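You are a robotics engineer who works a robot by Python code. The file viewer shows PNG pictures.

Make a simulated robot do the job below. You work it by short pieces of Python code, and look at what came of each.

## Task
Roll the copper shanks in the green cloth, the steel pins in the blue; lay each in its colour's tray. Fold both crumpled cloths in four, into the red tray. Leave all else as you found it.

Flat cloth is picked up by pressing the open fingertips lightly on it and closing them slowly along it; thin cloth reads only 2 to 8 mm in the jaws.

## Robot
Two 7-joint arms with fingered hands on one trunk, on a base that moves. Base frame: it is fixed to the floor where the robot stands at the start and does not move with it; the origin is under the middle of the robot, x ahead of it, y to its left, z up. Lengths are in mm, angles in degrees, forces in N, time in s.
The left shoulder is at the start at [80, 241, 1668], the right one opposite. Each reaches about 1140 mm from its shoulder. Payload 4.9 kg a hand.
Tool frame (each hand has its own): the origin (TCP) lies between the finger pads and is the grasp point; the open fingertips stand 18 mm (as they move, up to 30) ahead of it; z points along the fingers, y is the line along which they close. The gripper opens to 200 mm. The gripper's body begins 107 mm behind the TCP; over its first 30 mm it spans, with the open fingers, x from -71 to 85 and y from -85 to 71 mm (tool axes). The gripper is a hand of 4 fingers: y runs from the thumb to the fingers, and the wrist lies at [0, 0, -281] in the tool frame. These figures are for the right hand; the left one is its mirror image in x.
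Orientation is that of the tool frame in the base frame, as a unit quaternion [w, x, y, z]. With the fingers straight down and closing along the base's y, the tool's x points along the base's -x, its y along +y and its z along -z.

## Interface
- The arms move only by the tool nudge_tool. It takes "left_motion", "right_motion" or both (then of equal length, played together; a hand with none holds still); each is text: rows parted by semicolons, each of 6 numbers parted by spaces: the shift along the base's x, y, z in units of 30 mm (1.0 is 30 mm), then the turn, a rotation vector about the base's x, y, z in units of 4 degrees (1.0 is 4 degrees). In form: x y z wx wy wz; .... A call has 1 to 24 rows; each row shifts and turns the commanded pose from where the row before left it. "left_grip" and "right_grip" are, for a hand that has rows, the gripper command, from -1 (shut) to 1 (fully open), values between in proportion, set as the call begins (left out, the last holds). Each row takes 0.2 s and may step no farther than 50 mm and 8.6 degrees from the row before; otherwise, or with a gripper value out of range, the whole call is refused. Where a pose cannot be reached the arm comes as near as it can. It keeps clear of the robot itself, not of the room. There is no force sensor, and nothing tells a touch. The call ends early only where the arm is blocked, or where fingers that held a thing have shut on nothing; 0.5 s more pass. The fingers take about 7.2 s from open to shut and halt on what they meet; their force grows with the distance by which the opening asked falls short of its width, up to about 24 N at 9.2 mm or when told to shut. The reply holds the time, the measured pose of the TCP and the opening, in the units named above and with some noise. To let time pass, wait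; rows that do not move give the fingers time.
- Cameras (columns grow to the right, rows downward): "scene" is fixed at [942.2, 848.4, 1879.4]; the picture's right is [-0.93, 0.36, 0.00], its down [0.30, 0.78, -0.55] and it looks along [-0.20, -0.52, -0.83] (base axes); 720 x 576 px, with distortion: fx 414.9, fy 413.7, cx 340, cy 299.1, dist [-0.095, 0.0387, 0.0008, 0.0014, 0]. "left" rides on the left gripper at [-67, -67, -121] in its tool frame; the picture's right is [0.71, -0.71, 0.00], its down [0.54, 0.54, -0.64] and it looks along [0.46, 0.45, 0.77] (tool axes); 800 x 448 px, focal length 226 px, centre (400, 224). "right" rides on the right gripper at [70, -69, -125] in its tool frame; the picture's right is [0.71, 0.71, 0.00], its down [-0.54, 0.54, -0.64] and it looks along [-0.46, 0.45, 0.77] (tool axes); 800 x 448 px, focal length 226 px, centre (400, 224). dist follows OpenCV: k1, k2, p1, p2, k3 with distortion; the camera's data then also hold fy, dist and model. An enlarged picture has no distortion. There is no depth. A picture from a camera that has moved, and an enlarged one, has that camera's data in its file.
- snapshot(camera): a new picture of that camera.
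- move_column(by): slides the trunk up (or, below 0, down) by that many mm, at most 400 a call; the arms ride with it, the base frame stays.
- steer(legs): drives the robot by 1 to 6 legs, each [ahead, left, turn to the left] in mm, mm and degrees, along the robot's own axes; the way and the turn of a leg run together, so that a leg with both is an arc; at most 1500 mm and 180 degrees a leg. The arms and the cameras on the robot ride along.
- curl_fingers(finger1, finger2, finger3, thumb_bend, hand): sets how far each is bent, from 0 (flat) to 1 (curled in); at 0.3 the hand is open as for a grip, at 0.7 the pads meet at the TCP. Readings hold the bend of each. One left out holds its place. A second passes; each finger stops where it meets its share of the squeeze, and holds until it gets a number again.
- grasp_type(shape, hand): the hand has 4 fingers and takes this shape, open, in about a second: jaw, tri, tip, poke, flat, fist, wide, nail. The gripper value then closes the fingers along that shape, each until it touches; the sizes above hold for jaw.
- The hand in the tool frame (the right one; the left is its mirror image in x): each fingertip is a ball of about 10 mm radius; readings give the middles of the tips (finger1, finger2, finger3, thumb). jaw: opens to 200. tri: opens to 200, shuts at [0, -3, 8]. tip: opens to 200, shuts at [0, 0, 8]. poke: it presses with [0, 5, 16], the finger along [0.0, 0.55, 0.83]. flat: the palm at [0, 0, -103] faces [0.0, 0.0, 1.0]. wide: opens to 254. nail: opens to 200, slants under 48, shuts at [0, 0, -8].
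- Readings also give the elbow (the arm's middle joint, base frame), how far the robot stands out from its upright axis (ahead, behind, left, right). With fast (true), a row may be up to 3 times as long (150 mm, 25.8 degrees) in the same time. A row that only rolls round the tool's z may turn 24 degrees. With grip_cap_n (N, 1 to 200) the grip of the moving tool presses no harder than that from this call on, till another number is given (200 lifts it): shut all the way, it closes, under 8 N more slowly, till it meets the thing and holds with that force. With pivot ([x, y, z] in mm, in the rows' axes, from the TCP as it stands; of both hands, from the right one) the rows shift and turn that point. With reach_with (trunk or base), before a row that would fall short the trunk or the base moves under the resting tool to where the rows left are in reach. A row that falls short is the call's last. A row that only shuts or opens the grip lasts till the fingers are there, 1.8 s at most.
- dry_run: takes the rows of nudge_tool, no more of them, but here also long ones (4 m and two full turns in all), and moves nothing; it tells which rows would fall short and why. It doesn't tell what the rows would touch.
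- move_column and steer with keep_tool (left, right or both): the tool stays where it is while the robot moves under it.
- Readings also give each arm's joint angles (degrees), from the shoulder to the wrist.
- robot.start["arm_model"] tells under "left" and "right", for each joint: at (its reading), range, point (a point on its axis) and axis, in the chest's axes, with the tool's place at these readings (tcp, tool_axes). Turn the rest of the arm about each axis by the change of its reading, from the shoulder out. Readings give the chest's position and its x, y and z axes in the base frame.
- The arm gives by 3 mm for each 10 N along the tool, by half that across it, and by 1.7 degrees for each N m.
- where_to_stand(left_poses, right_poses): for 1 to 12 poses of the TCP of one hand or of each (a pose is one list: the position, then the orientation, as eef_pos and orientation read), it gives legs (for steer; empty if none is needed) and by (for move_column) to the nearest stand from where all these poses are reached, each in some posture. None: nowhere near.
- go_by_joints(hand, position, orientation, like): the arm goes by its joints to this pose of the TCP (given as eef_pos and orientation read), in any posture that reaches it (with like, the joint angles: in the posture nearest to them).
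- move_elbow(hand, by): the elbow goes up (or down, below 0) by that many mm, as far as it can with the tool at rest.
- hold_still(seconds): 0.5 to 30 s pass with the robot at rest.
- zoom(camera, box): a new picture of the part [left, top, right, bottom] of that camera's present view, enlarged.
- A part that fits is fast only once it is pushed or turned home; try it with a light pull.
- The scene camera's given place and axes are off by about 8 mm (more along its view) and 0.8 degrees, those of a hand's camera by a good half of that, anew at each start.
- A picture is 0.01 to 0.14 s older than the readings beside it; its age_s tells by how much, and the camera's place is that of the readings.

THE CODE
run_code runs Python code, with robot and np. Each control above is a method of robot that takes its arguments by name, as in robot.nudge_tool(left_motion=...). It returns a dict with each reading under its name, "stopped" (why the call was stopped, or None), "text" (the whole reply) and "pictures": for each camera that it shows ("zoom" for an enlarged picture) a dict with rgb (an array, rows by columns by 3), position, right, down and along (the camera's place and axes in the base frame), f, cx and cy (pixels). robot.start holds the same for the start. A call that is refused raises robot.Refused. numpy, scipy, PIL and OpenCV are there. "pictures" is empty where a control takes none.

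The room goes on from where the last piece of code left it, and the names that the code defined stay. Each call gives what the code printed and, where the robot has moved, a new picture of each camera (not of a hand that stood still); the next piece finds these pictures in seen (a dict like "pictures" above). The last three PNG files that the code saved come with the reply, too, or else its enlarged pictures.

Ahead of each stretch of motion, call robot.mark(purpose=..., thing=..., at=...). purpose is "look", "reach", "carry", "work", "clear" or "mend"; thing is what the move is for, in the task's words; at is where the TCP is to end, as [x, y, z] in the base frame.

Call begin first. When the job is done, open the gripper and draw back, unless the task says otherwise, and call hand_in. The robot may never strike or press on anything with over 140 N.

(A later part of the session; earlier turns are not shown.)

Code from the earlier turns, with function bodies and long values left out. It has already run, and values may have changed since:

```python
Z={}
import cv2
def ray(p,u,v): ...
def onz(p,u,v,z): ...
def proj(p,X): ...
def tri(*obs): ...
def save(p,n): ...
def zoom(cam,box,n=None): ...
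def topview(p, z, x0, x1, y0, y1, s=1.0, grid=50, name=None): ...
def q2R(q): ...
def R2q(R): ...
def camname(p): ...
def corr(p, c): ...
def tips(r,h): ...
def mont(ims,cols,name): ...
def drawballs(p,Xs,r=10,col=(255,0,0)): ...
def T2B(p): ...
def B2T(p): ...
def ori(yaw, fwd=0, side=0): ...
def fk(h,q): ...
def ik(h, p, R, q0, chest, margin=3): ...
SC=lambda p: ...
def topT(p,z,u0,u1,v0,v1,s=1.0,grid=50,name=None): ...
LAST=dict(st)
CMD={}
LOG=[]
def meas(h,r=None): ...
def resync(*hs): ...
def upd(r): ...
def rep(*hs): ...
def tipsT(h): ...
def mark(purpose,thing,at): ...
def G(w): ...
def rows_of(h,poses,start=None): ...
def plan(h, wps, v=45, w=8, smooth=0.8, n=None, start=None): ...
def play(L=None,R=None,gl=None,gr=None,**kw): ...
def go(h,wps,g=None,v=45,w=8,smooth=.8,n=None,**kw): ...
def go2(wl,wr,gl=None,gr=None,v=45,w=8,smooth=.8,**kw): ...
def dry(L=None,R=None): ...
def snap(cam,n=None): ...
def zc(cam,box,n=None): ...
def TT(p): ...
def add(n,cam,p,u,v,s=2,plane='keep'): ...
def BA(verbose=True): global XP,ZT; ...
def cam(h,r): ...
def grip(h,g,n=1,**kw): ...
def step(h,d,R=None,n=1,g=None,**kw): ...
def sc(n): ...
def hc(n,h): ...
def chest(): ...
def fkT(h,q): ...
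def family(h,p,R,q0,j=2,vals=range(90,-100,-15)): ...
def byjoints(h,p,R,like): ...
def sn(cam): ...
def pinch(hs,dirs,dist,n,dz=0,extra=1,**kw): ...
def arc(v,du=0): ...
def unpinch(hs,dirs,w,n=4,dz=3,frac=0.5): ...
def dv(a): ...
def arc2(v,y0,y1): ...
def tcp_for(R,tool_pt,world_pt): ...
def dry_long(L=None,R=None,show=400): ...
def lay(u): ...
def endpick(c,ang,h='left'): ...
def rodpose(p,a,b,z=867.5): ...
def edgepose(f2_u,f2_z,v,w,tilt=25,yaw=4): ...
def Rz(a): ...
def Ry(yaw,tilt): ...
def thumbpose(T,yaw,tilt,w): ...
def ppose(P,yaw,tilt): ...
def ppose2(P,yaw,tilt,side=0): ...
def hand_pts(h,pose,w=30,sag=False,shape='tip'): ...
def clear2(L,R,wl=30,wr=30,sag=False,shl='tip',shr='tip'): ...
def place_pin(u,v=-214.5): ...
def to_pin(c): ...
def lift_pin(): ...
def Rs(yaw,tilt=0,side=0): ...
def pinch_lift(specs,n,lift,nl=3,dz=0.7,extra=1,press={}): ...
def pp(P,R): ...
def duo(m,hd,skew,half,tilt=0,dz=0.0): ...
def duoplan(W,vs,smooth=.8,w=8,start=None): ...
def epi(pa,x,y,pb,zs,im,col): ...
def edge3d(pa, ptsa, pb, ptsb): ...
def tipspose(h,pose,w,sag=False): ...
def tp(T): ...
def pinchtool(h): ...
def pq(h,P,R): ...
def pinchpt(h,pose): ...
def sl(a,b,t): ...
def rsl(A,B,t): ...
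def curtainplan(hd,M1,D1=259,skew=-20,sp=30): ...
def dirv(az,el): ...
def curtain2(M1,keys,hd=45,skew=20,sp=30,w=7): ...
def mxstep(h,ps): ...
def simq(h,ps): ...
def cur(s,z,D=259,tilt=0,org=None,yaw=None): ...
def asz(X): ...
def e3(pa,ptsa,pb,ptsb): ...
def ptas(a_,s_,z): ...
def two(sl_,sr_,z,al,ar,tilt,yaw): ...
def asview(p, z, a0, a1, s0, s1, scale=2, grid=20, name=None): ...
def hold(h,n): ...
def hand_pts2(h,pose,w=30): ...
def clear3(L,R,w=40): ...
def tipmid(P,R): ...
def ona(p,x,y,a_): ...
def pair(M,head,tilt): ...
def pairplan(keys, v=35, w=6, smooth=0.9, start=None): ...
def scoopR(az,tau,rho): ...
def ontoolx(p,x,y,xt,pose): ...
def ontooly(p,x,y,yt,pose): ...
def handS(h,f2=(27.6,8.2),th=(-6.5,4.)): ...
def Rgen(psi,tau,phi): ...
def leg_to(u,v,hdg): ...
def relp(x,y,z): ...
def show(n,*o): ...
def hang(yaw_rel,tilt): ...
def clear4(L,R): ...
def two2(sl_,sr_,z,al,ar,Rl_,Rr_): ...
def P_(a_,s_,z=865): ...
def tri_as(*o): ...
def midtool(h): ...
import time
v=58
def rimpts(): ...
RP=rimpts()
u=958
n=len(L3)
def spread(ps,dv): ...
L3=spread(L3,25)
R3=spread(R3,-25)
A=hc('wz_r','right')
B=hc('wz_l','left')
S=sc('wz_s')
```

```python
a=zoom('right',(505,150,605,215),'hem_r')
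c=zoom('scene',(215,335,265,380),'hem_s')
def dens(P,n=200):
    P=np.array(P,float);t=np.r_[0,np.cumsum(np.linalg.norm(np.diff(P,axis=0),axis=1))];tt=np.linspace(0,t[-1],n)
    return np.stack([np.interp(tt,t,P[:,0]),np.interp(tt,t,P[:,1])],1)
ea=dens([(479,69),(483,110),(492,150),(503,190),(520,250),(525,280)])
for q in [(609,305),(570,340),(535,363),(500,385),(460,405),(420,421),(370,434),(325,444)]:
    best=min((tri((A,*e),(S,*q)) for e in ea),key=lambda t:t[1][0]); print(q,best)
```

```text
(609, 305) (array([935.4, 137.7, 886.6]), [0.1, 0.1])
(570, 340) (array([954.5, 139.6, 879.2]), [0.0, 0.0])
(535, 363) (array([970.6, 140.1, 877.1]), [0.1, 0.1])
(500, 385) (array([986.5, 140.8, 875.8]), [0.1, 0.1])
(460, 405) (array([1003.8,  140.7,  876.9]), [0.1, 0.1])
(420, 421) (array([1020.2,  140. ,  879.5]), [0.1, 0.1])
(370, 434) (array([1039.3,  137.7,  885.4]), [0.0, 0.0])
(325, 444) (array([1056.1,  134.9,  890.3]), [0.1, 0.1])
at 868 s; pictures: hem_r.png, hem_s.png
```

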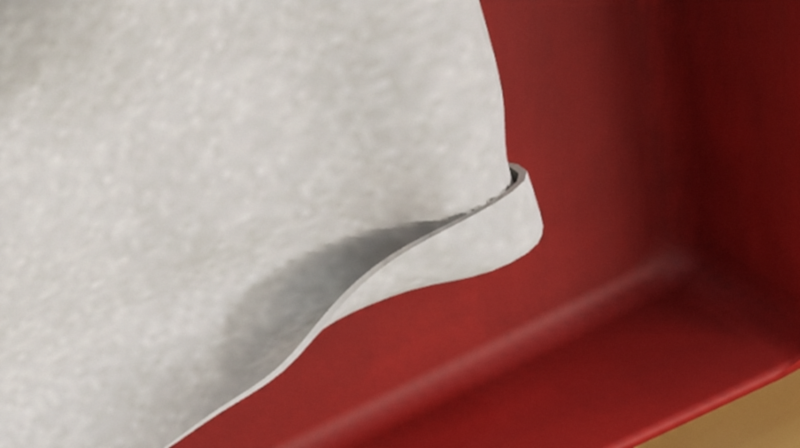

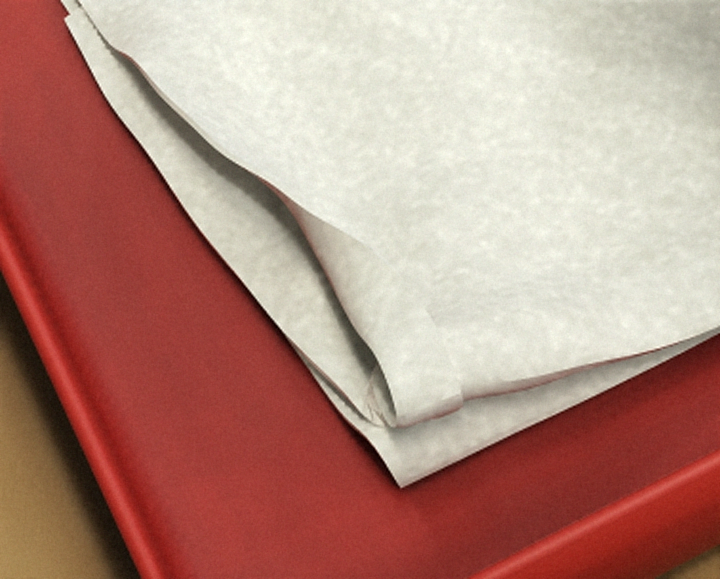

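```python
HR=hc('hem_r','right');HS=sc('hem_s')
er=dens([(515,168),(520,180),(500,200),(440,230),(380,268),(340,303),(318,335),(280,375),(220,415),(170,445)],400)
for q in [(462,405),(460,380),(455,355),(430,312),(400,280),(368,245),(320,218),(275,185),(225,160),(170,110),(130,58)]:
    res=[tri((HR,*e),(HS,*q)) for e in er]
    i=int(np.argmin([t[1][0] for t in res])); print(q,er[i].round(0),res[i])
print(tri((HR,542,232),(HS,397,424)))
# tip positions seen in curl mode
seenb={}
for r in LOG:
    for h in('left','right'):
        if r.get(h+'_shape')=='fingers':
            seenb[(h,r[h+'_bend'][1])]=r[h+'_fingertips'][1]
for k in sorted(seenb): print(k,seenb[k])
```

```text
(462, 405) [515. 168.] (array([1060.9,  135.4,  890.5]), [0.0, 0.0])
(460, 380) [520. 180.] (array([1059.1,  133. ,  895.8]), [0.0, 0.0])
(455, 355) [507. 193.] (array([1057.8,  128.9,  898.8]), [0.0, 0.0])
(430, 312) [442. 229.] (array([1058. ,  117.6,  898.7]), [0.0, 0.0])
(400, 280) [383. 266.] (array([1060.2,  107.3,  897.7]), [0.0, 0.0])
(368, 245) [336. 309.] (array([1062.5,   97.4,  899.1]), [0.0, 0.0])
(320, 218) [292. 362.] (array([1068.4,   87.2,  900.1]), [0.0, 0.0])
(275, 185) [228. 410.] (array([1073.1,   74.5,  898.5]), [0.0, 0.0])
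(225, 160) [170. 445.] (array([1078.8,   62.9,  895. ]), [1.2, 1.2])
(170, 110) [170. 445.] (array([1079.7,   57. ,  901.5]), [8.5, 8.5])
(130, 58) [170. 445.] (array([1078.4,   51.8,  909. ]), [14.5, 14.5])
(array([1073.8,  134.9,  895.1]), [0.2, 0.2])
('left', 0.6) [-0.4, 34.0, 8.0]
('left', 0.61) [-0.4, 34.0, 8.0]
('left', 0.62) [0.4, 29.4, 8.2]
('left', 0.63) [0.1, 27.3, 7.9]
('left', 0.64) [-0.4, 24.5, 7.4]
('left', 0.65) [-0.3, 24.0, 7.0]
('left', 0.66) [-0.8, 19.5, 8.6]
('left', 0.67) [0.5, 17.3, 9.4]
('left', 0.68) [-0.5, 15.9, 6.8]
('left', 0.69) [1.2, 10.9, 9.3]
('left', 0.7) [-0.1, 10.8, 8.1]
('left', 0.71) [0.8, 7.5, 6.9]
('left', 0.85) [0.4, -35.0, -16.2]
('left', 0.86) [1.2, -36.9, -18.8]
('right', 0.62) [0.5, 29.5, 8.0]
('right', 0.63) [0.1, 26.9, 7.9]
('right', 0.64) [-0.2, 23.4, 10.5]
('right', 0.65) [0.0, 22.2, 9.1]
('right', 0.66) [-0.1, 20.4, 8.7]
('right', 0.67) [5.7, 8.0, 12.4]
('right', 0.68) [0.7, 12.7, 8.5]
('right', 0.69) [0.3, 12.4, 8.9]
('right', 0.85) [-0.5, -34.3, -18.1]
('right', 0.86) [0.1, -36.3, -19.2]
at 868 s; pictures: none, as the robot has not moved
```

```python
import glob,os
fs=sorted(glob.glob('*.png')+glob.glob('/tmp/*.png'),key=os.path.getmtime)
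print(os.getcwd(),[(os.path.basename(f),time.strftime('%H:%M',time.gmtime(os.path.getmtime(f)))) for f in fs[-45:]])
names=['z1','z2','z3','z4','z5','z6','z7','z8','z9','w0','w1','w2']
ims=[]
for n in names:
    im=Z[n]['rgb'];im=cv2.resize(im,(480,int(480*im.shape[0]/im.shape[1]))).copy()
    cv2.putText(im,n,(5,20),0,.7,(255,255,0),2);ims.append(im)
mont(ims,3,'hist')
```

```text
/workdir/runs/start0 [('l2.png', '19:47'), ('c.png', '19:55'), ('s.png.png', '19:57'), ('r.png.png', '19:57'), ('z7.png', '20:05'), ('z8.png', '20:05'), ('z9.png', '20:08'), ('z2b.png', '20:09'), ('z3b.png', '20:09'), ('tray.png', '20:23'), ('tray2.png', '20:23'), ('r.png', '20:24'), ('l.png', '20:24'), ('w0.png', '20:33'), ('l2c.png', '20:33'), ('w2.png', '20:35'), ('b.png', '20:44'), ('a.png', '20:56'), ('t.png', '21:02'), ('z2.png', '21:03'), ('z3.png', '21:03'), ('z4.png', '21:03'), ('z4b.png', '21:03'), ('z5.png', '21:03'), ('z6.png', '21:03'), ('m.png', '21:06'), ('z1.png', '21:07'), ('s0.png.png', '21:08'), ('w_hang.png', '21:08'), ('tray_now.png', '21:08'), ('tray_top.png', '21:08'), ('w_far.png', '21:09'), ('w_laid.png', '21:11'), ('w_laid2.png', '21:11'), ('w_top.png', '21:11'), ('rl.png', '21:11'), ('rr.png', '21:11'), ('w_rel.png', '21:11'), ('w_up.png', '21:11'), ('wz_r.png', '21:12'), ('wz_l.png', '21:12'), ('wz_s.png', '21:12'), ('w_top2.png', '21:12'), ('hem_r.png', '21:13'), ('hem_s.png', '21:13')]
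at 868 s; pictures: hist.png
```

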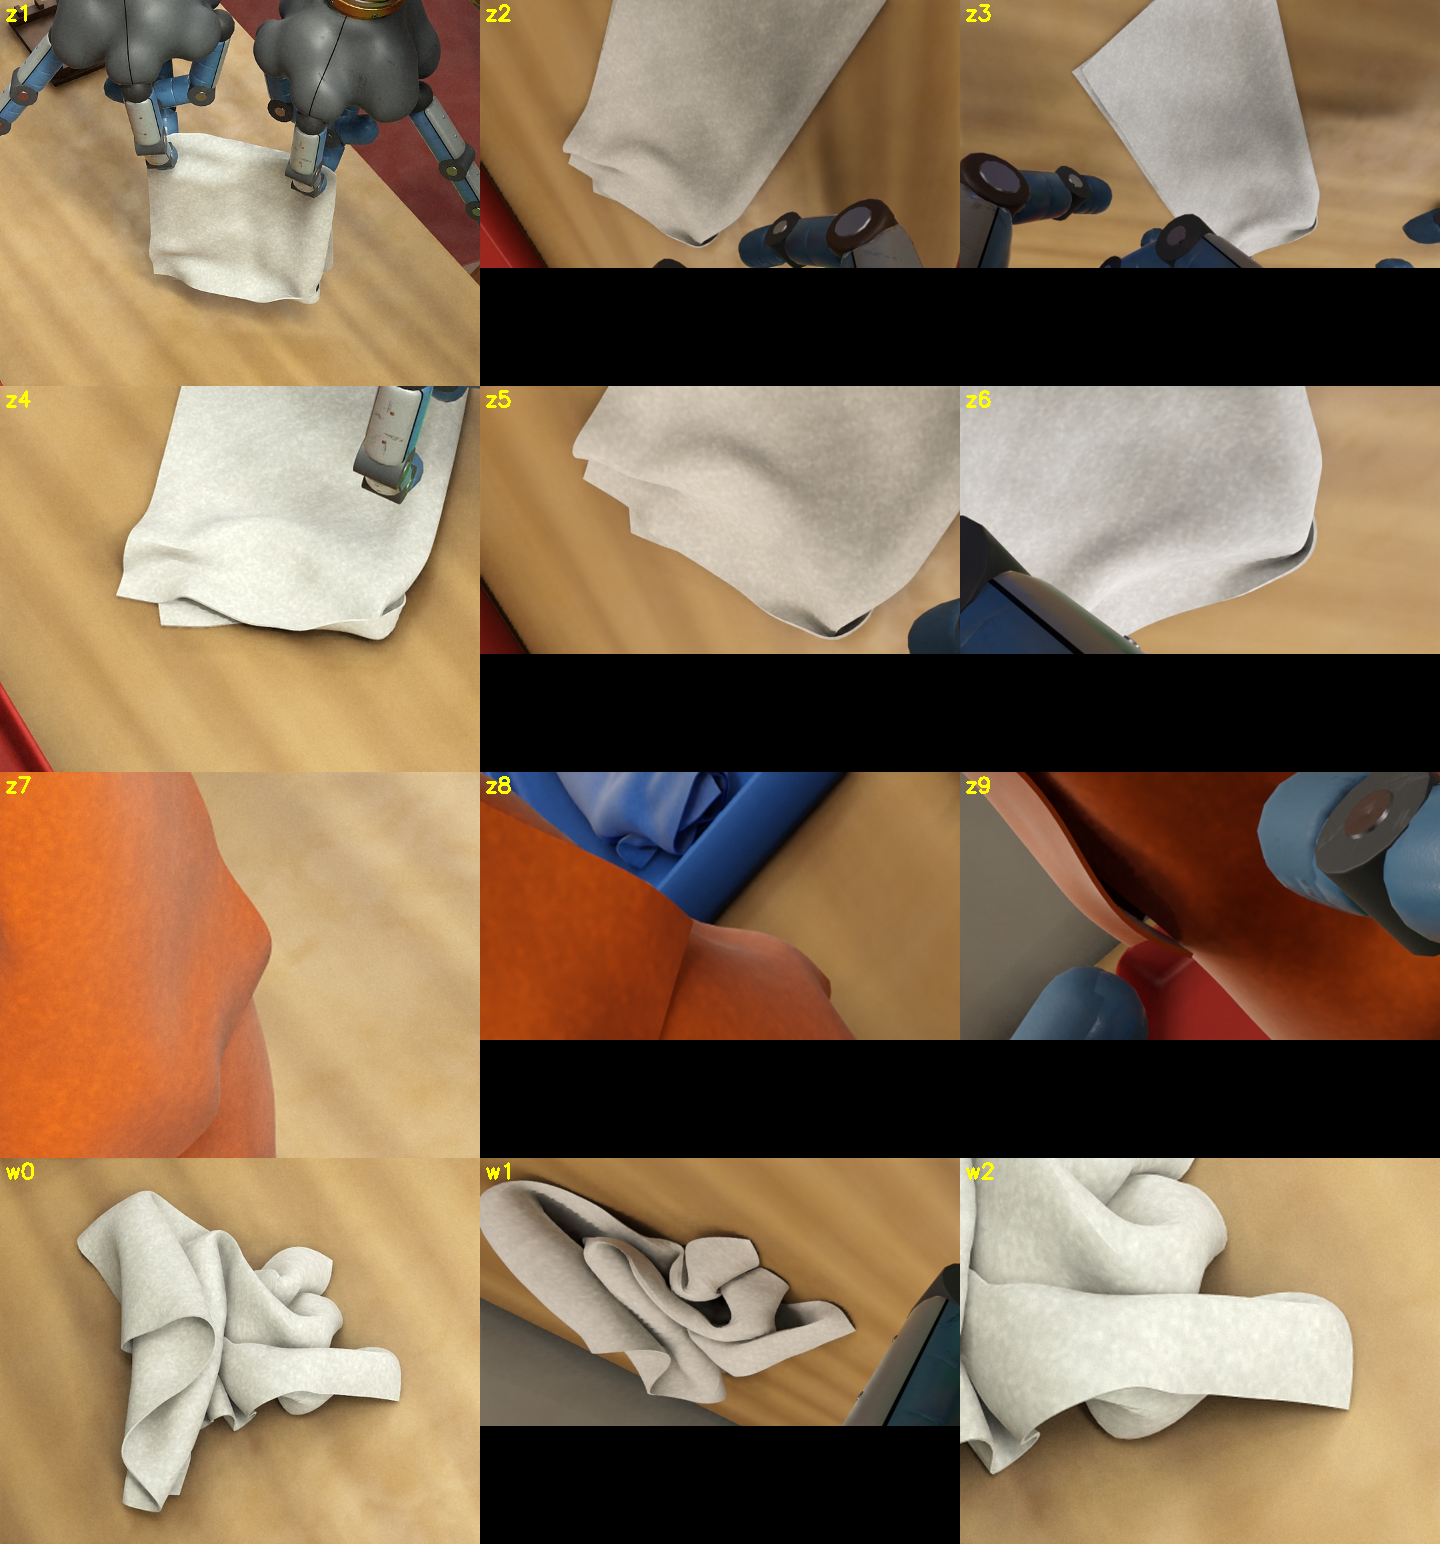

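```python
from PIL import Image
ims=[]
for n in ['b','a','t','m']:
    im=np.array(Image.open(n+'.png').convert('RGB'));s_=min(800/im.shape[1],700/im.shape[0]);im=cv2.resize(im,None,fx=s_,fy=s_).copy()
    cv2.putText(im,n,(5,20),0,.7,(255,255,0),2);ims.append(im)
mont(ims,2,'hist2')
```

```text
at 868 s; pictures: hist2.png
```

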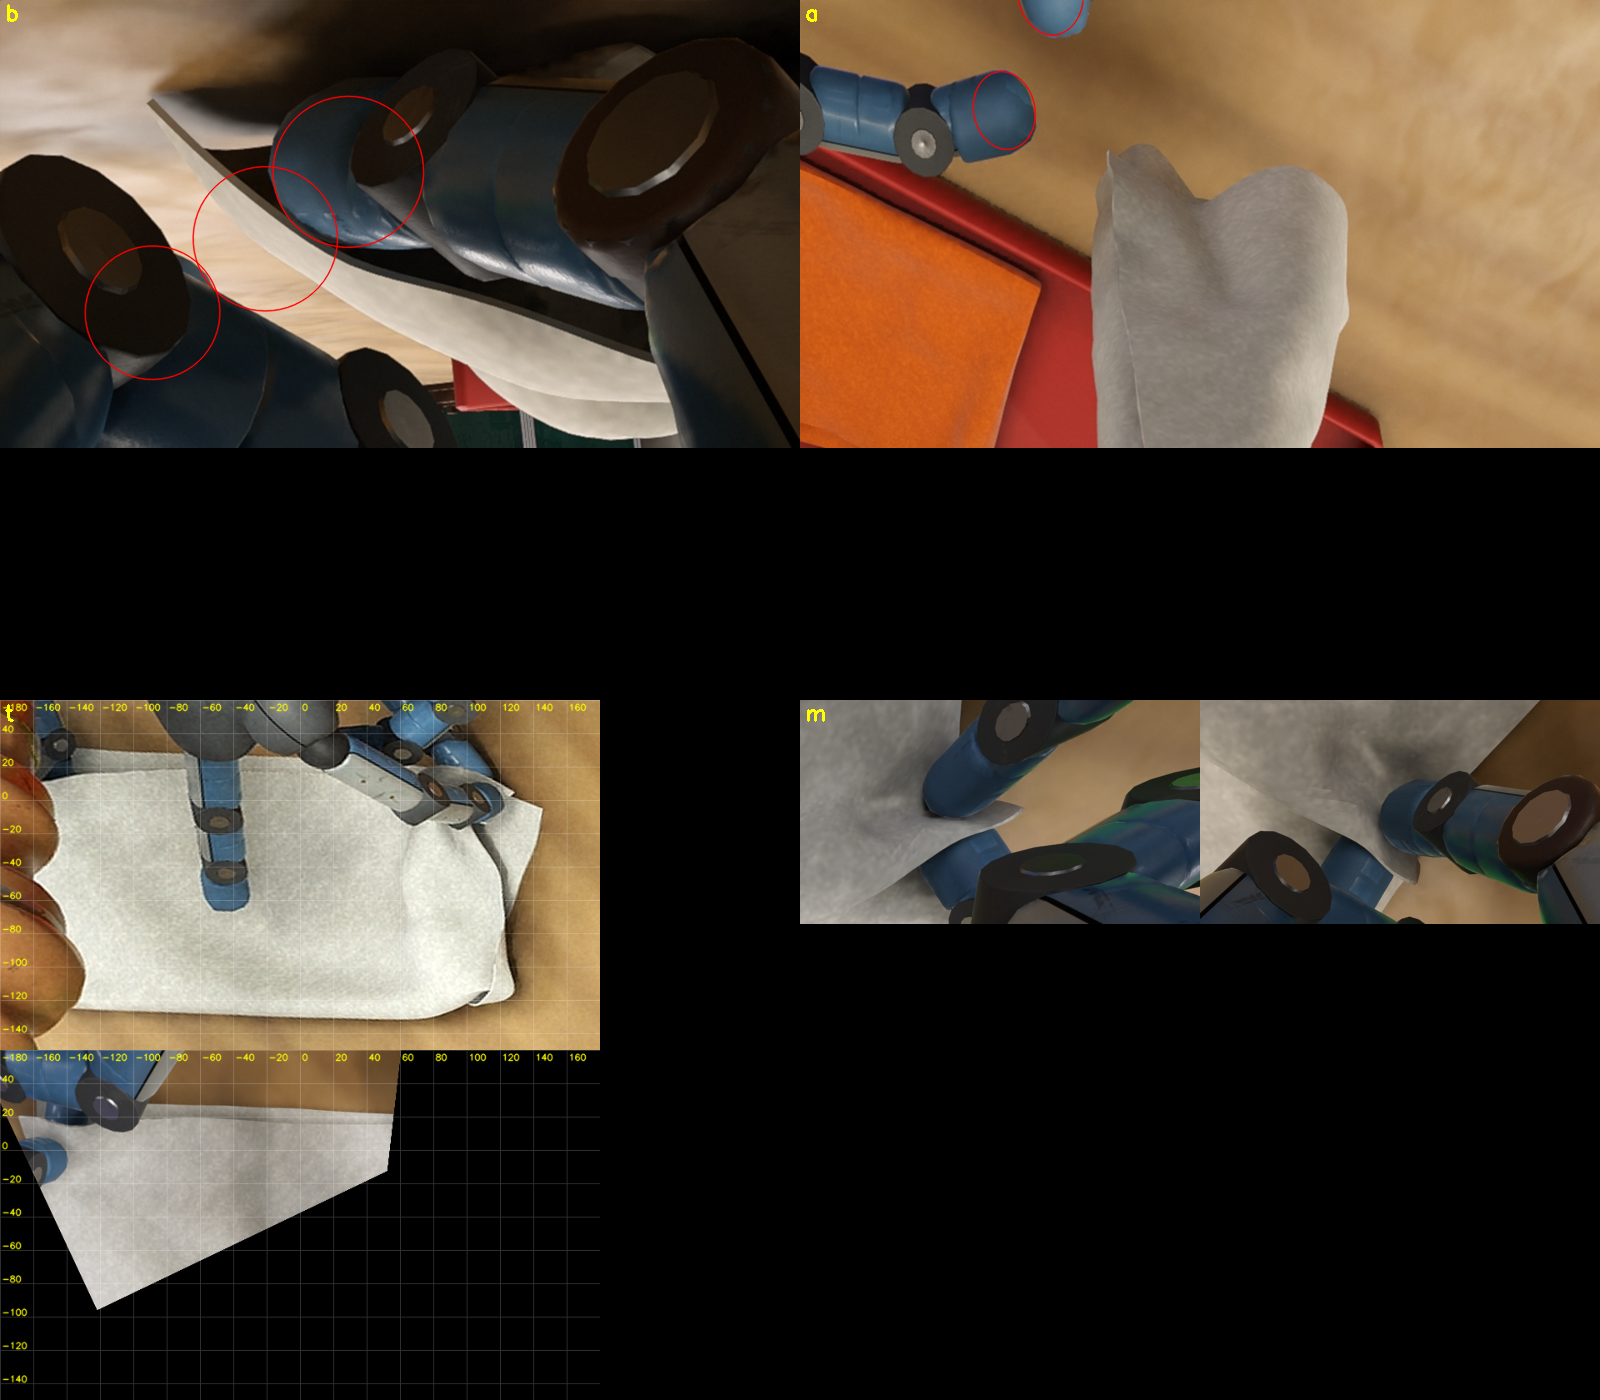

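```python
zoom('right',(480,120,600,230),'st_r');zoom('left',(280,140,400,240),'st_l');zoom('scene',(215,325,280,380),'st_s')
cams=[hc('st_r','right'),hc('st_l','left'),sc('st_s')]
from scipy.ndimage import gaussian_filter
def tv(p,z):
    g=topview(p,z,980,1100,20,145,s=2,grid=0).astype(np.float32).mean(2)
    return gaussian_filter(g,1.0)-gaussian_filter(g,5)
zs=np.arange(866,903,1.0);out={}
for (i,j) in((0,2),(0,1)):
    C=[]
    for z in zs:
        a=tv(cams[i],z);b=tv(cams[j],z)
        C.append(gaussian_filter(a*b,9)/np.sqrt(gaussian_filter(a*a,9)*gaussian_filter(b*b,9)+1e-6))
    C=np.array(C);H=zs[C.argmax(0)];Q=C.max(0)
    print(i,j,'cols v=',list(range(130,30,-10)))
    for u_ in range(1080,985,-10):
        print(u_,' '.join('%3d(%.1f)'%(H[int((1100-u_)*2),int((145-v_)*2)],Q[int((1100-u_)*2),int((145-v_)*2)]) for v_ in range(130,30,-10)))
```

```text
0 2 cols v= [130, 120, 110, 100, 90, 80, 70, 60, 50, 40]
1080 891(0.5) 900(0.4) 881(0.6) 881(0.4) 883(0.4) 883(0.5) 897(0.5) 894(0.5) 892(0.6) 889(0.5)
1070 900(0.5) 899(0.5) 873(0.5) 872(0.6) 900(0.4) 899(0.6) 897(0.5) 895(0.5) 892(0.5) 890(0.3)
1060 891(0.4) 899(0.3) 873(0.5) 873(0.4) 900(0.6) 900(0.5) 898(0.2) 875(0.2) 874(0.3) 874(0.4)
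1050 890(0.7) 883(0.2) 883(0.2) 881(0.3) 881(0.5) 878(0.3) 876(0.4) 875(0.4) 875(0.4) 875(0.5)
1040 888(0.6) 888(0.4) 887(0.3) 880(0.4) 880(0.3) 878(0.4) 877(0.5) 876(0.5) 876(0.6) 877(0.5)
1030 885(0.4) 883(0.2) 876(0.3) 876(0.4) 875(0.3) 875(0.4) 876(0.5) 877(0.5) 876(0.5) 877(0.6)
1020 881(0.5) 878(0.3) 875(0.4) 874(0.6) 874(0.6) 874(0.7) 875(0.5) 874(0.5) 875(0.4) 875(0.4)
1010 878(0.8) 876(0.3) 874(0.5) 874(0.6) 874(0.6) 874(0.6) 874(0.6) 874(0.6) 874(0.6) 873(0.5)
1000 877(0.8) 875(0.3) 873(0.6) 873(0.6) 875(0.6) 875(0.6) 874(0.7) 874(0.6) 874(0.6) 874(0.6)
990 885(0.4) 875(0.3) 873(0.5) 873(0.7) 874(0.6) 874(0.6) 874(0.5) 874(0.5) 874(0.5) 875(0.4)
0 1 cols v= [130, 120, 110, 100, 90, 80, 70, 60, 50, 40]
1080 900(0.4) 876(0.1) 871(0.1) 868(0.1) 902(0.0) 902(0.3) 902(0.7) 902(0.7) 902(0.7) 898(0.5)
1070 901(0.5) 879(0.1) 878(0.1) 875(0.1) 902(0.2) 902(0.2) 902(0.5) 902(0.7) 902(0.7) 902(0.6)
1060 889(0.1) 877(0.1) 878(0.1) 885(0.1) 886(0.5) 881(0.6) 879(0.5) 902(0.6) 902(0.6) 876(0.6)
1050 869(0.2) 877(0.1) 896(0.1) 902(0.1) 894(0.4) 880(0.5) 878(0.6) 877(0.5) 876(0.5) 876(0.6)
1040 869(0.1) 897(0.1) 883(0.1) 882(0.2) 882(0.4) 880(0.6) 878(0.6) 878(0.5) 878(0.6) 878(0.6)
1030 893(0.2) 894(0.1) 888(0.3) 888(0.2) 880(0.5) 878(0.6) 878(0.6) 879(0.6) 878(0.5) 879(0.7)
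1020 897(0.2) 876(0.1) 890(0.3) 877(0.3) 877(0.6) 877(0.7) 876(0.7) 877(0.6) 876(0.7) 876(0.7)
1010 881(0.3) 878(0.1) 876(0.3) 876(0.7) 877(0.6) 877(0.6) 876(0.6) 876(0.7) 875(0.8) 875(0.7)
1000 880(0.8) 879(0.5) 876(0.7) 876(0.7) 876(0.7) 877(0.7) 876(0.7) 876(0.7) 876(0.7) 875(0.8)
990 881(0.3) 878(0.4) 876(0.7) 876(0.7) 876(0.8) 877(0.7) 876(0.7) 876(0.7) 876(0.8) 876(0.8)
at 868 s; pictures: st_r.png, st_l.png, st_s.png
```

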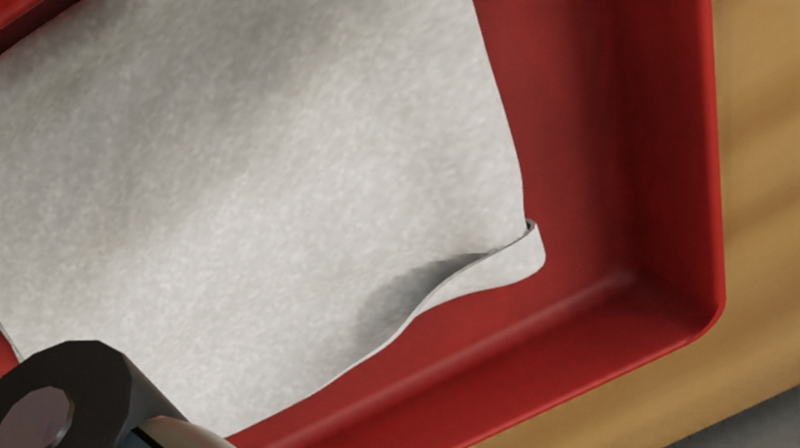

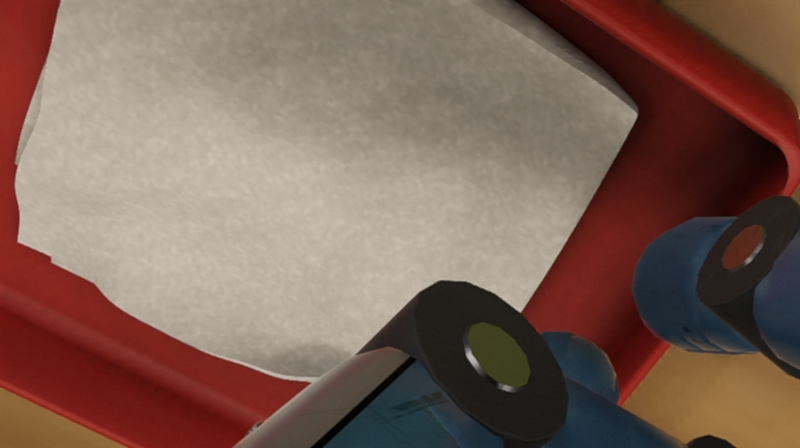

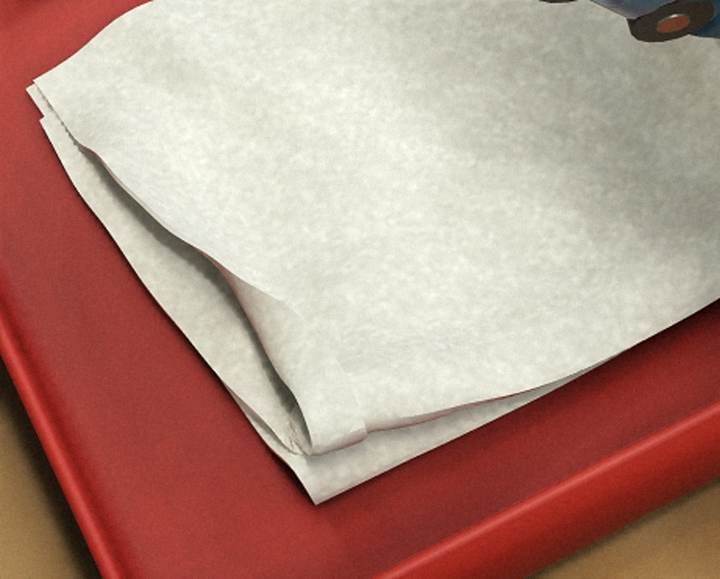

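```python
RH=Rs(22,15,0)
print(RH.round(3))
PTc=np.array([0,0,8.])
def at_pinch(P,R=RH): return (np.array(P,float)-R@PTc,R)
Ph=np.array([1073,107,895.])
for y in(-24,-10,10,27): print(y,(at_pinch(Ph)[0]+RH@np.array([0,y,8])).round(1))
Lh=plan('left',[(*at_pinch(Ph+[-25,4,70]),30),(*at_pinch(Ph+[0,0,30]),14)],w=6,smooth=1.0)
print(len(Lh),mxstep('left',Lh))
PR,rr=hand_pts2('right',CMD['right'],w=13)
for ps in Lh+[at_pinch(Ph),at_pinch(Ph+[10,0,-8])]:
    P,rad=hand_pts2('left',ps,w=34)
    d=(np.linalg.norm(P[:,None]-RP[None],axis=2).min(1)-rad).min()
    dh=(np.linalg.norm(P[:,None]-PR[None],axis=2)-rad[:,None]-rr[None]).min()
    print(ps[0].round(0),'rim',round(d),'other hand',round(dh),'low',round((P[:,2]-rad).min()))
r=robot.dry_run(left_motion=rows_of('left',Lh+[at_pinch(Ph),at_pinch(Ph+[10,0,-8])]));print(r['text'][:300])
```

```text
[[-0.375  0.896  0.24 ]
 [ 0.927  0.362  0.097]
 [-0.     0.259 -0.966]]
-24 [1051.5   98.3  888.8]
-10 [1064.   103.4  892.4]
10 [1082.   110.6  897.6]
27 [1097.2  116.8  902. ]
13 (np.float64(19.8), np.float64(5.5))
[ 922.  145. 1011.] rim 93 other hand 47 low 991
[ 934.  141. 1007.] rim 88 other hand 46 low 986
[ 950.  137. 1002.] rim 82 other hand 42 low 981
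[968. 132. 997.] rim 80 other hand 22 low 974
[986. 127. 991.] rim 81 other hand 6 low 967
[1005.  122.  985.] rim 82 other hand 4 low 961
[1022.  117.  979.] rim 81 other hand 9 low 954
[1038.  113.  972.] rim 77 other hand 11 low 946
[1049.  110.  964.] rim 71 other hand 9 low 937
[1058.  108.  954.] rim 58 other hand 11 low 927
[1064.  107.  944.] rim 47 other hand 16 low 917
[1068.  107.  937.] rim 39 other hand 21 low 910
[1071.  106.  933.] rim 34 other hand 24 low 906
[1071.  106.  903.] rim 20 other hand 38 low 876
[1081.  106.  895.] rim 8 other hand 48 low 868
left hand would fall short: row 15 (row 15: the arm is stretched; short by 3.0 mm and 0.0 degrees; the last pose is in reach with the trunk moved by -50.0 mm; with reach_with the robot looks for a place from which the rows are in reach)
left fingertips at the last pose, as now bent (base frame): [[1
at 868 s; pictures: scene
```

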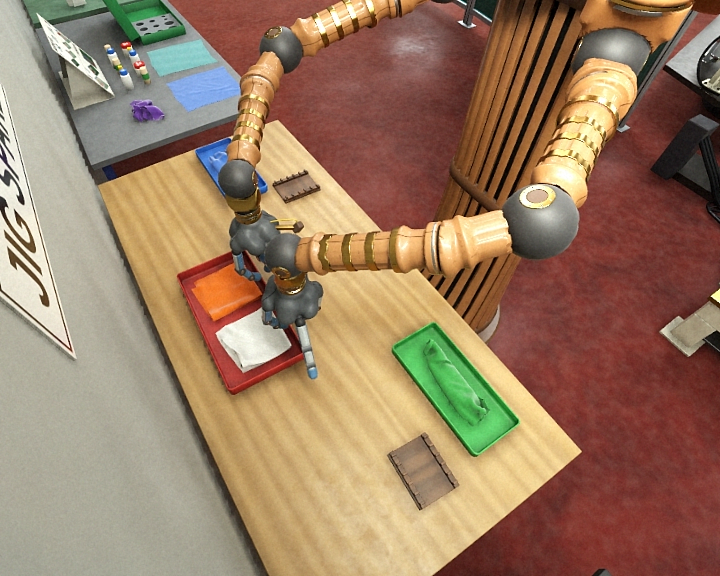

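```python
RH=Rs(22,23,0)
def at_pinch(P,R=None):
    R=RH if R is None else R
    return (np.array(P,float)-R@PTc,R)
Ph=np.array([1073,107,896.])
for y in(-24,-10,10,27): print(y,(at_pinch(Ph)[0]+RH@np.array([0,y,8])).round(1))
Lh=plan('left',[(*at_pinch(Ph+[-25,4,70]),30),(*at_pinch(Ph+[0,0,30]),14)],w=6,smooth=1.0)
Rh=plan('right',[(CMD['right'][0]+[-10,-50,0],None,8)],smooth=1.0)
print(len(Lh),len(Rh),mxstep('left',Lh))
for i,ps in enumerate(Lh+[at_pinch(Ph),at_pinch(Ph+[10,0,-8])]):
    PR,rr=hand_pts2('right',Rh[min(i,len(Rh)-1)],w=13)
    P,rad=hand_pts2('left',ps,w=34)
    d=(np.linalg.norm(P[:,None]-RP[None],axis=2).min(1)-rad).min()
    dh=(np.linalg.norm(P[:,None]-PR[None],axis=2)-rad[:,None]-rr[None]).min()
    print(ps[0].round(0),'rim',round(d),'other hand',round(dh),'low',round((P[:,2]-rad).min()))
ex=[at_pinch(Ph),at_pinch(Ph+[14,0,-8])]
r=robot.dry_run(left_motion=rows_of('left',Lh+ex),right_motion=rows_of('right',Rh+[Rh[-1]]*(len(Lh)+2-len(Rh))));print(r['text'][:300])
```

```text
-24 [1052.5   98.7  886.6]
-10 [1064.5  103.6  892.1]
10 [1081.5  110.4  899.9]
27 [1096.   116.3  906.5]
13 9 (np.float64(18.9), np.float64(5.8))
[ 921.  145. 1011.] rim 93 other hand 49 low 990
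[ 933.  141. 1007.] rim 87 other hand 53 low 986
[ 949.  137. 1003.] rim 81 other hand 56 low 980
[967. 132. 997.] rim 78 other hand 42 low 973
[984. 127. 992.] rim 80 other hand 32 low 967
[1001.  122.  987.] rim 81 other hand 29 low 960
[1019.  117.  981.] rim 80 other hand 32 low 953
[1034.  113.  975.] rim 79 other hand 42 low 946
[1047.  110.  966.] rim 76 other hand 49 low 937
[1055.  108.  956.] rim 64 other hand 49 low 926
[1062.  107.  946.] rim 52 other hand 53 low 916
[1067.  106.  938.] rim 43 other hand 57 low 908
[1070.  106.  933.] rim 38 other hand 59 low 903
[1070.  106.  903.] rim 21 other hand 59 low 873
[1080.  106.  895.] rim 11 other hand 62 low 865
every row is in reach
left fingertips at the last pose, as now bent (base frame): [[1010.0, 330.0, 947.0], [1066.0, 336.0, 898.0], [957.0, 439.0, 907.0], [1039.0, 318.0, 888.0]]
right fingertips at the last pose, as now bent (base frame): [[909.0, 70.0, 1066.0], [922.0, 111.0, 1004.0], [951.0, -34.0
at 868 s; pictures: scene
```

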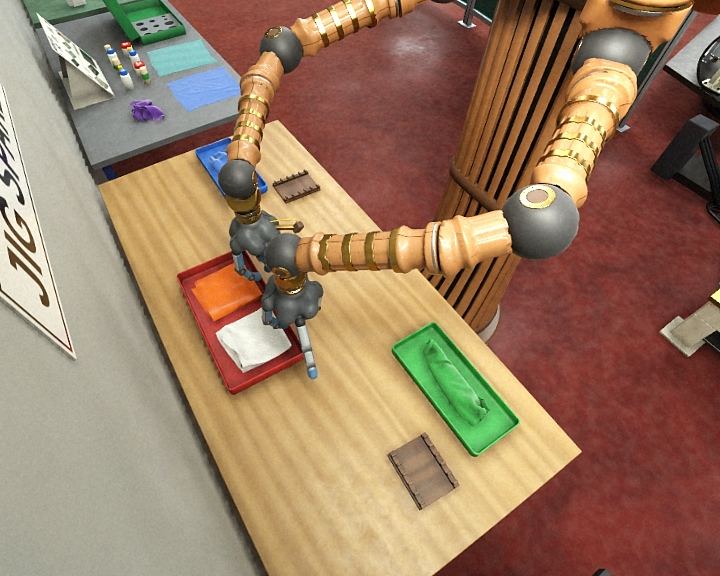

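```python
Lh=plan('left',[(*at_pinch(Ph+[-30,2,70]),30),(*at_pinch(Ph+[-8,-3,30]),14)],w=6,smooth=1.0)
mark('mend','turned-back hem of the white cloth',at_pinch(Ph)[0])
upd(robot.curl_fingers(thumb_bend=0.64,hand='left'))
play(Lh,Rh);rep()
def tipsW(h):
    p,R=meas(h);return np.array(LAST[h+'_fingertips'])@R.T+p
print(tipsW('left').round(1))
def zat(cam,X,half,name):
    p=sn(cam);c=proj(p,X)[0];H,W=p['rgb'].shape[:2]
    hw=half;hh=half*H/W
    b=[max(0,c[0]-hw),max(0,c[1]-hh),min(W,c[0]+hw),min(H,c[1]+hh)]
    return zoom(cam,b,name)
zat('left',(1068,107,897),110,'h_l');zat('right',(1068,107,905),70,'h_r');zat('scene',(1068,107,897),40,'h_s');
```

```text
left p [1063.8  101.6  932.7] err [ 1.7 -1.3 -0.7] rot err [-0.2  0.1 -0.2] w 55.0 fingers q [13, 77, -116, 53, 69, -54, 79]
   tips [[26.2, -0.2, -57.1], [0.1, 27.3, 7.9], [146.3, -0.1, -12.1], [0.5, -20.8, 5.0]] bend [1.0, 0.63, 0.0, 0.64]
right p [ 898.4  -81.9 1012.5] err [ 0.5 -0.9 -0.5] rot err [0.  0.1 0. ] w 52.5 fingers q [27, 72, -96, 79, 78, -77, 42]
   tips [[-26.2, 0.0, -57.3], [0.1, 26.9, 7.9], [-144.3, 0.5, -11.5], [-0.1, -6.0, 4.3]] bend [1.0, 0.63, 0.0, 0.71]
[[1033.2  117.7  985.2]
 [1089.9  112.1  936. ]
 [1005.   235.7  943.5]
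 [1047.6   95.6  920. ]]
at 873 s; pictures: scene, right, left, h_l.png, h_r.png, h_s.png
```

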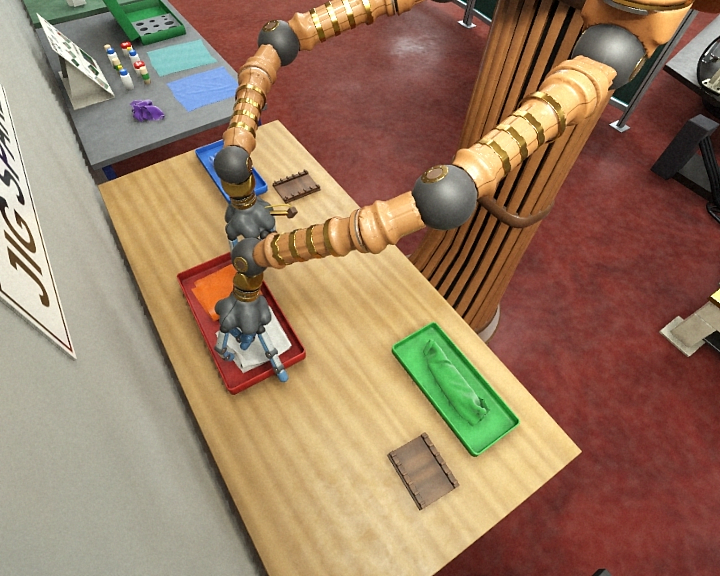

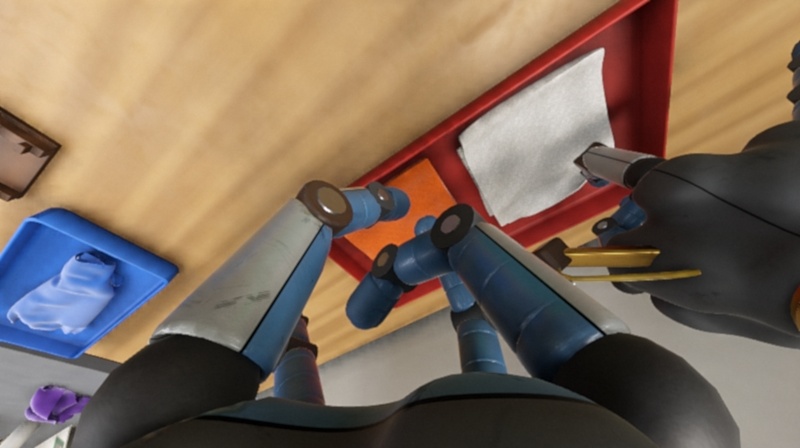

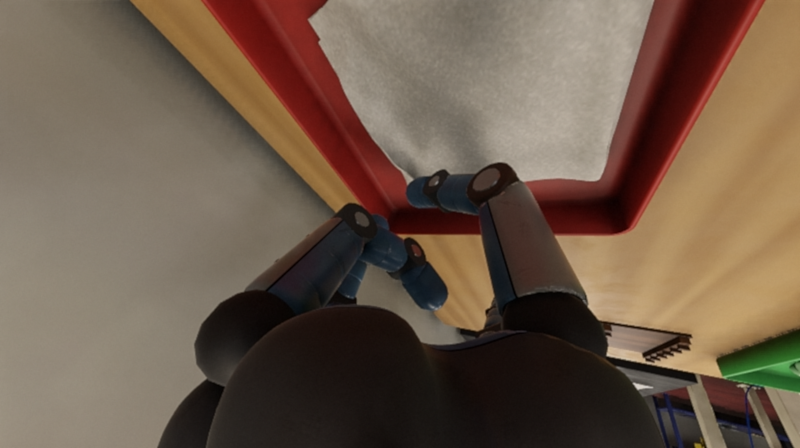

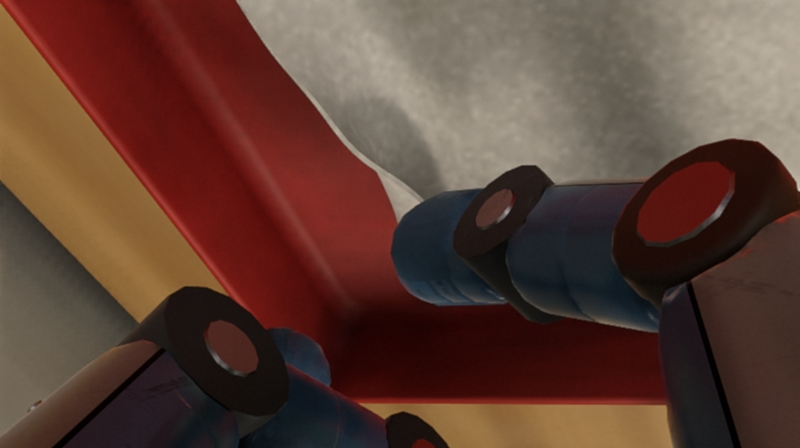

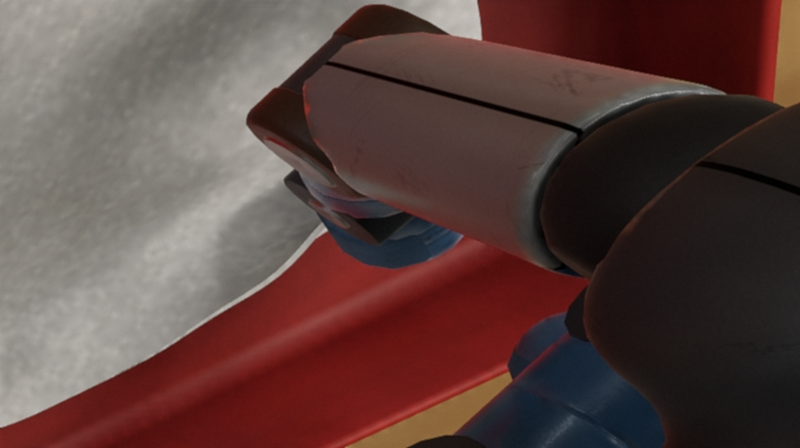

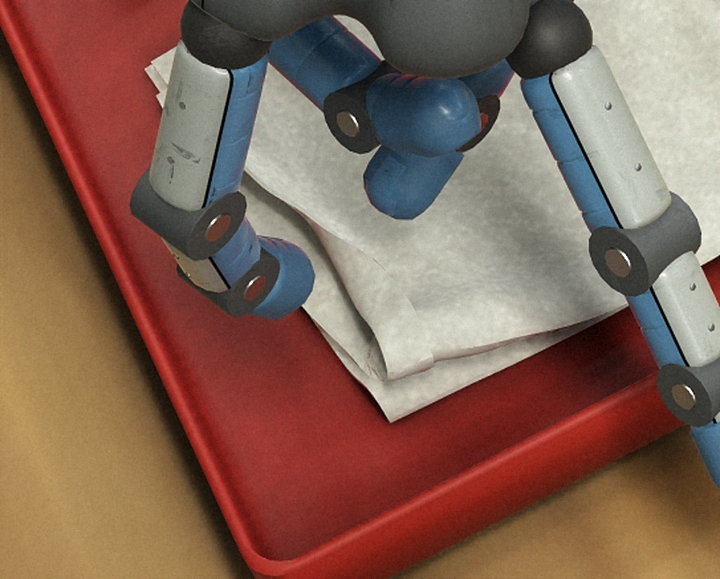

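```python
def ov(cam_p,pts,name,rad=10):
    im=cam_p['rgb'].copy()
    for X in pts:
        c=proj(cam_p,X)[0];d=(np.array(X)-cam_p['position'])@cam_p['along']
        cv2.circle(im,tuple(int(x) for x in c),int(cam_p['f']*rad/d),(255,0,0),1,cv2.LINE_AA)
    save(im,name)
T=tipsW('left')
ov(sc('h_s'),[T[1],T[3],T[1]-[0,0,30],T[3]-[0,0,30]],'ov_s')
Lc=hc('h_l','left')
E=[(1058,117.6,898.7),(1060.2,107.3,897.7),(1062.5,97.4,899.1),(1068.4,87.2,900.1),(1073.1,74.5,898.5)]
ov(Lc,E,'ov_l',rad=1)
```

```text
at 873 s; pictures: ov_s.png, ov_l.png
```

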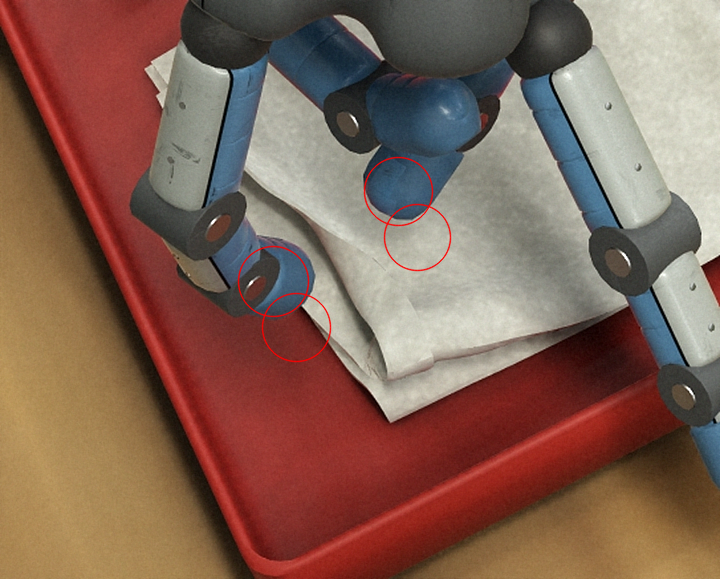

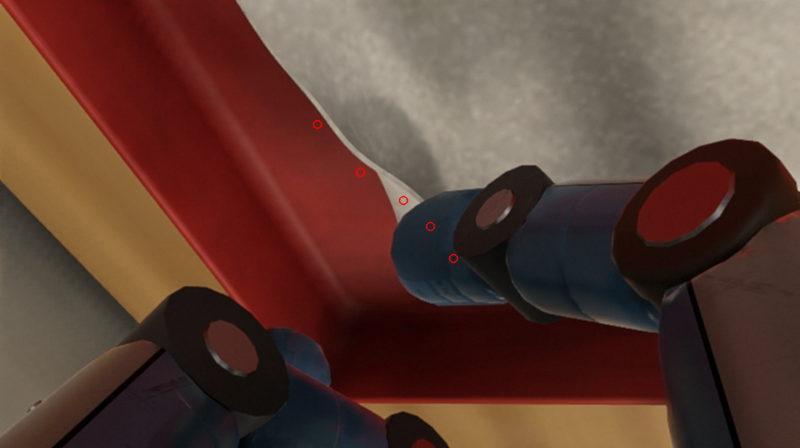

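```python
Ph=np.array([1073,110,894.])
Lh=plan('left',[(*at_pinch(Ph+[-10,-5,0]),9),(*at_pinch(Ph),4)],smooth=0.7)
play(Lh);rep('left');print(tipsW('left').round(1))
zat('left',(1068,107,897),110,'h_l');zat('scene',(1068,107,897),30,'h_s');
```

```text
left p [1071.6  108.1  901.4] err [ 1.5 -0.7  0. ] rot err [-0.2  0.1 -0.2] w 55.0 fingers q [10, 74, -116, 46, 70, -51, 75]
   tips [[26.2, -0.2, -57.1], [0.1, 27.3, 7.9], [146.3, -0.1, -12.1], [0.5, -20.8, 5.0]] bend [1.0, 0.63, 0.0, 0.64]
[[1041.1  124.2  953.9]
 [1097.8  118.7  904.7]
 [1012.9  242.2  912.2]
 [1055.5  102.2  888.7]]
at 876 s; pictures: scene, left, h_l.png, h_s.png
```

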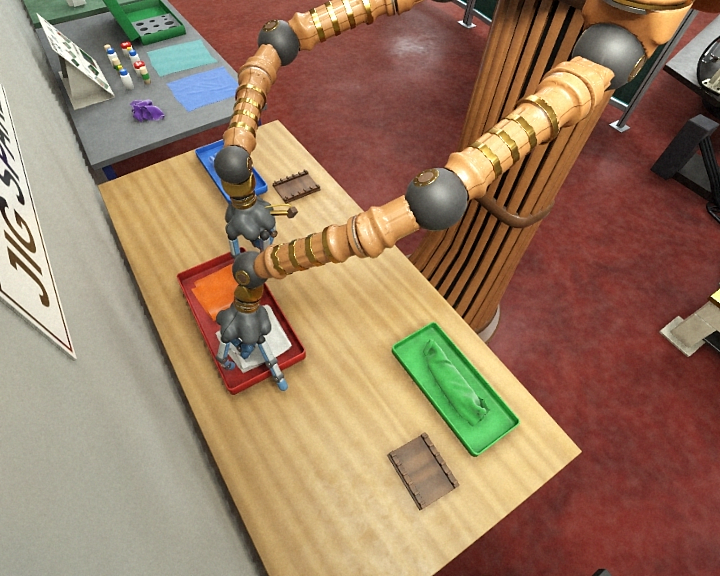

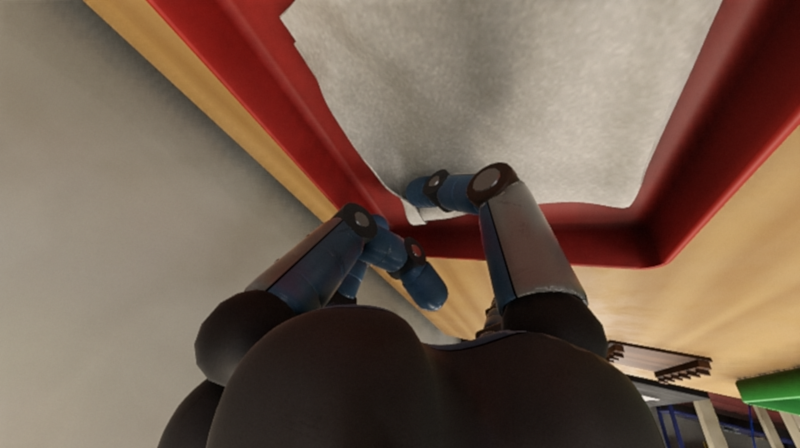

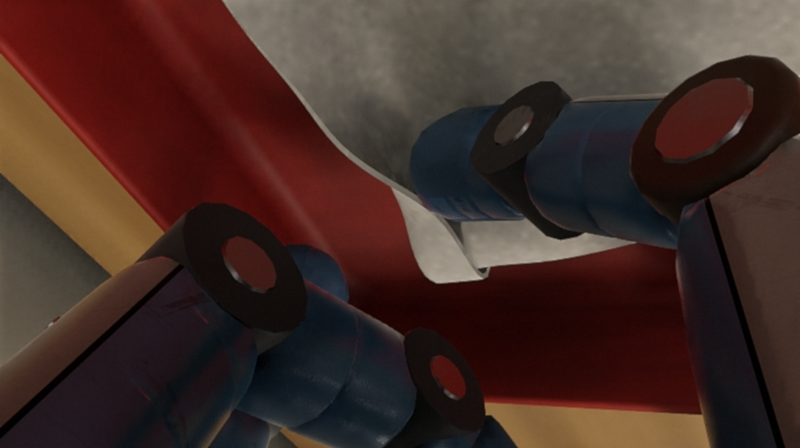

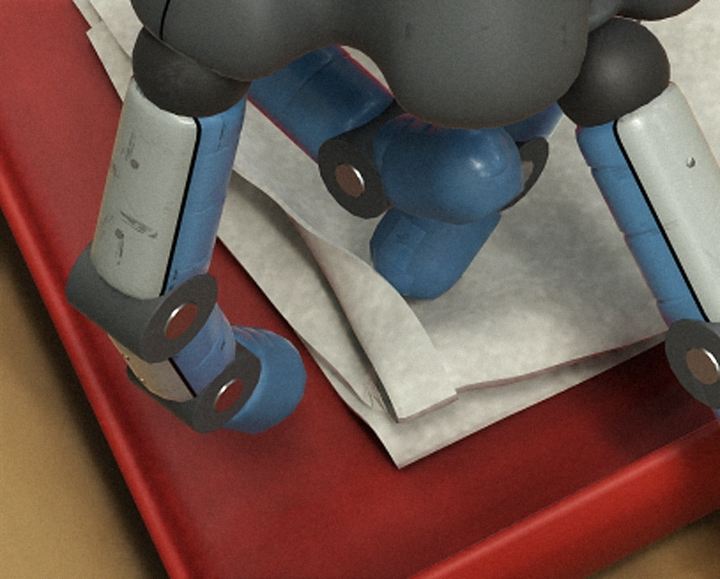

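```python
upd(robot.curl_fingers(finger2=0.71,thumb_bend=0.705,hand='left'))
upd(robot.hold_still(seconds=1.0))
rep('left');print(tipsW('left').round(1))
zat('left',(1072,110,897),110,'h_l');zat('scene',(1068,107,897),30,'h_s');
```

```text
left p [1071.7  108.1  901.2] err [ 1.6 -0.7 -0.2] rot err [-0.2  0.1 -0.2] w 52.7 fingers q [10, 74, -116, 46, 70, -51, 75]
   tips [[26.2, -0.2, -57.1], [-0.1, 15.0, 8.8], [146.3, -0.1, -12.1], [-0.2, -6.6, 5.1]] bend [1.0, 0.68, 0.0, 0.7]
[[1041.2  124.2  953.7]
 [1087.8  114.4  898.9]
 [1013.   242.2  912. ]
 [1068.   106.4  893.9]]
at 878 s; pictures: scene, h_l.png, h_s.png
```

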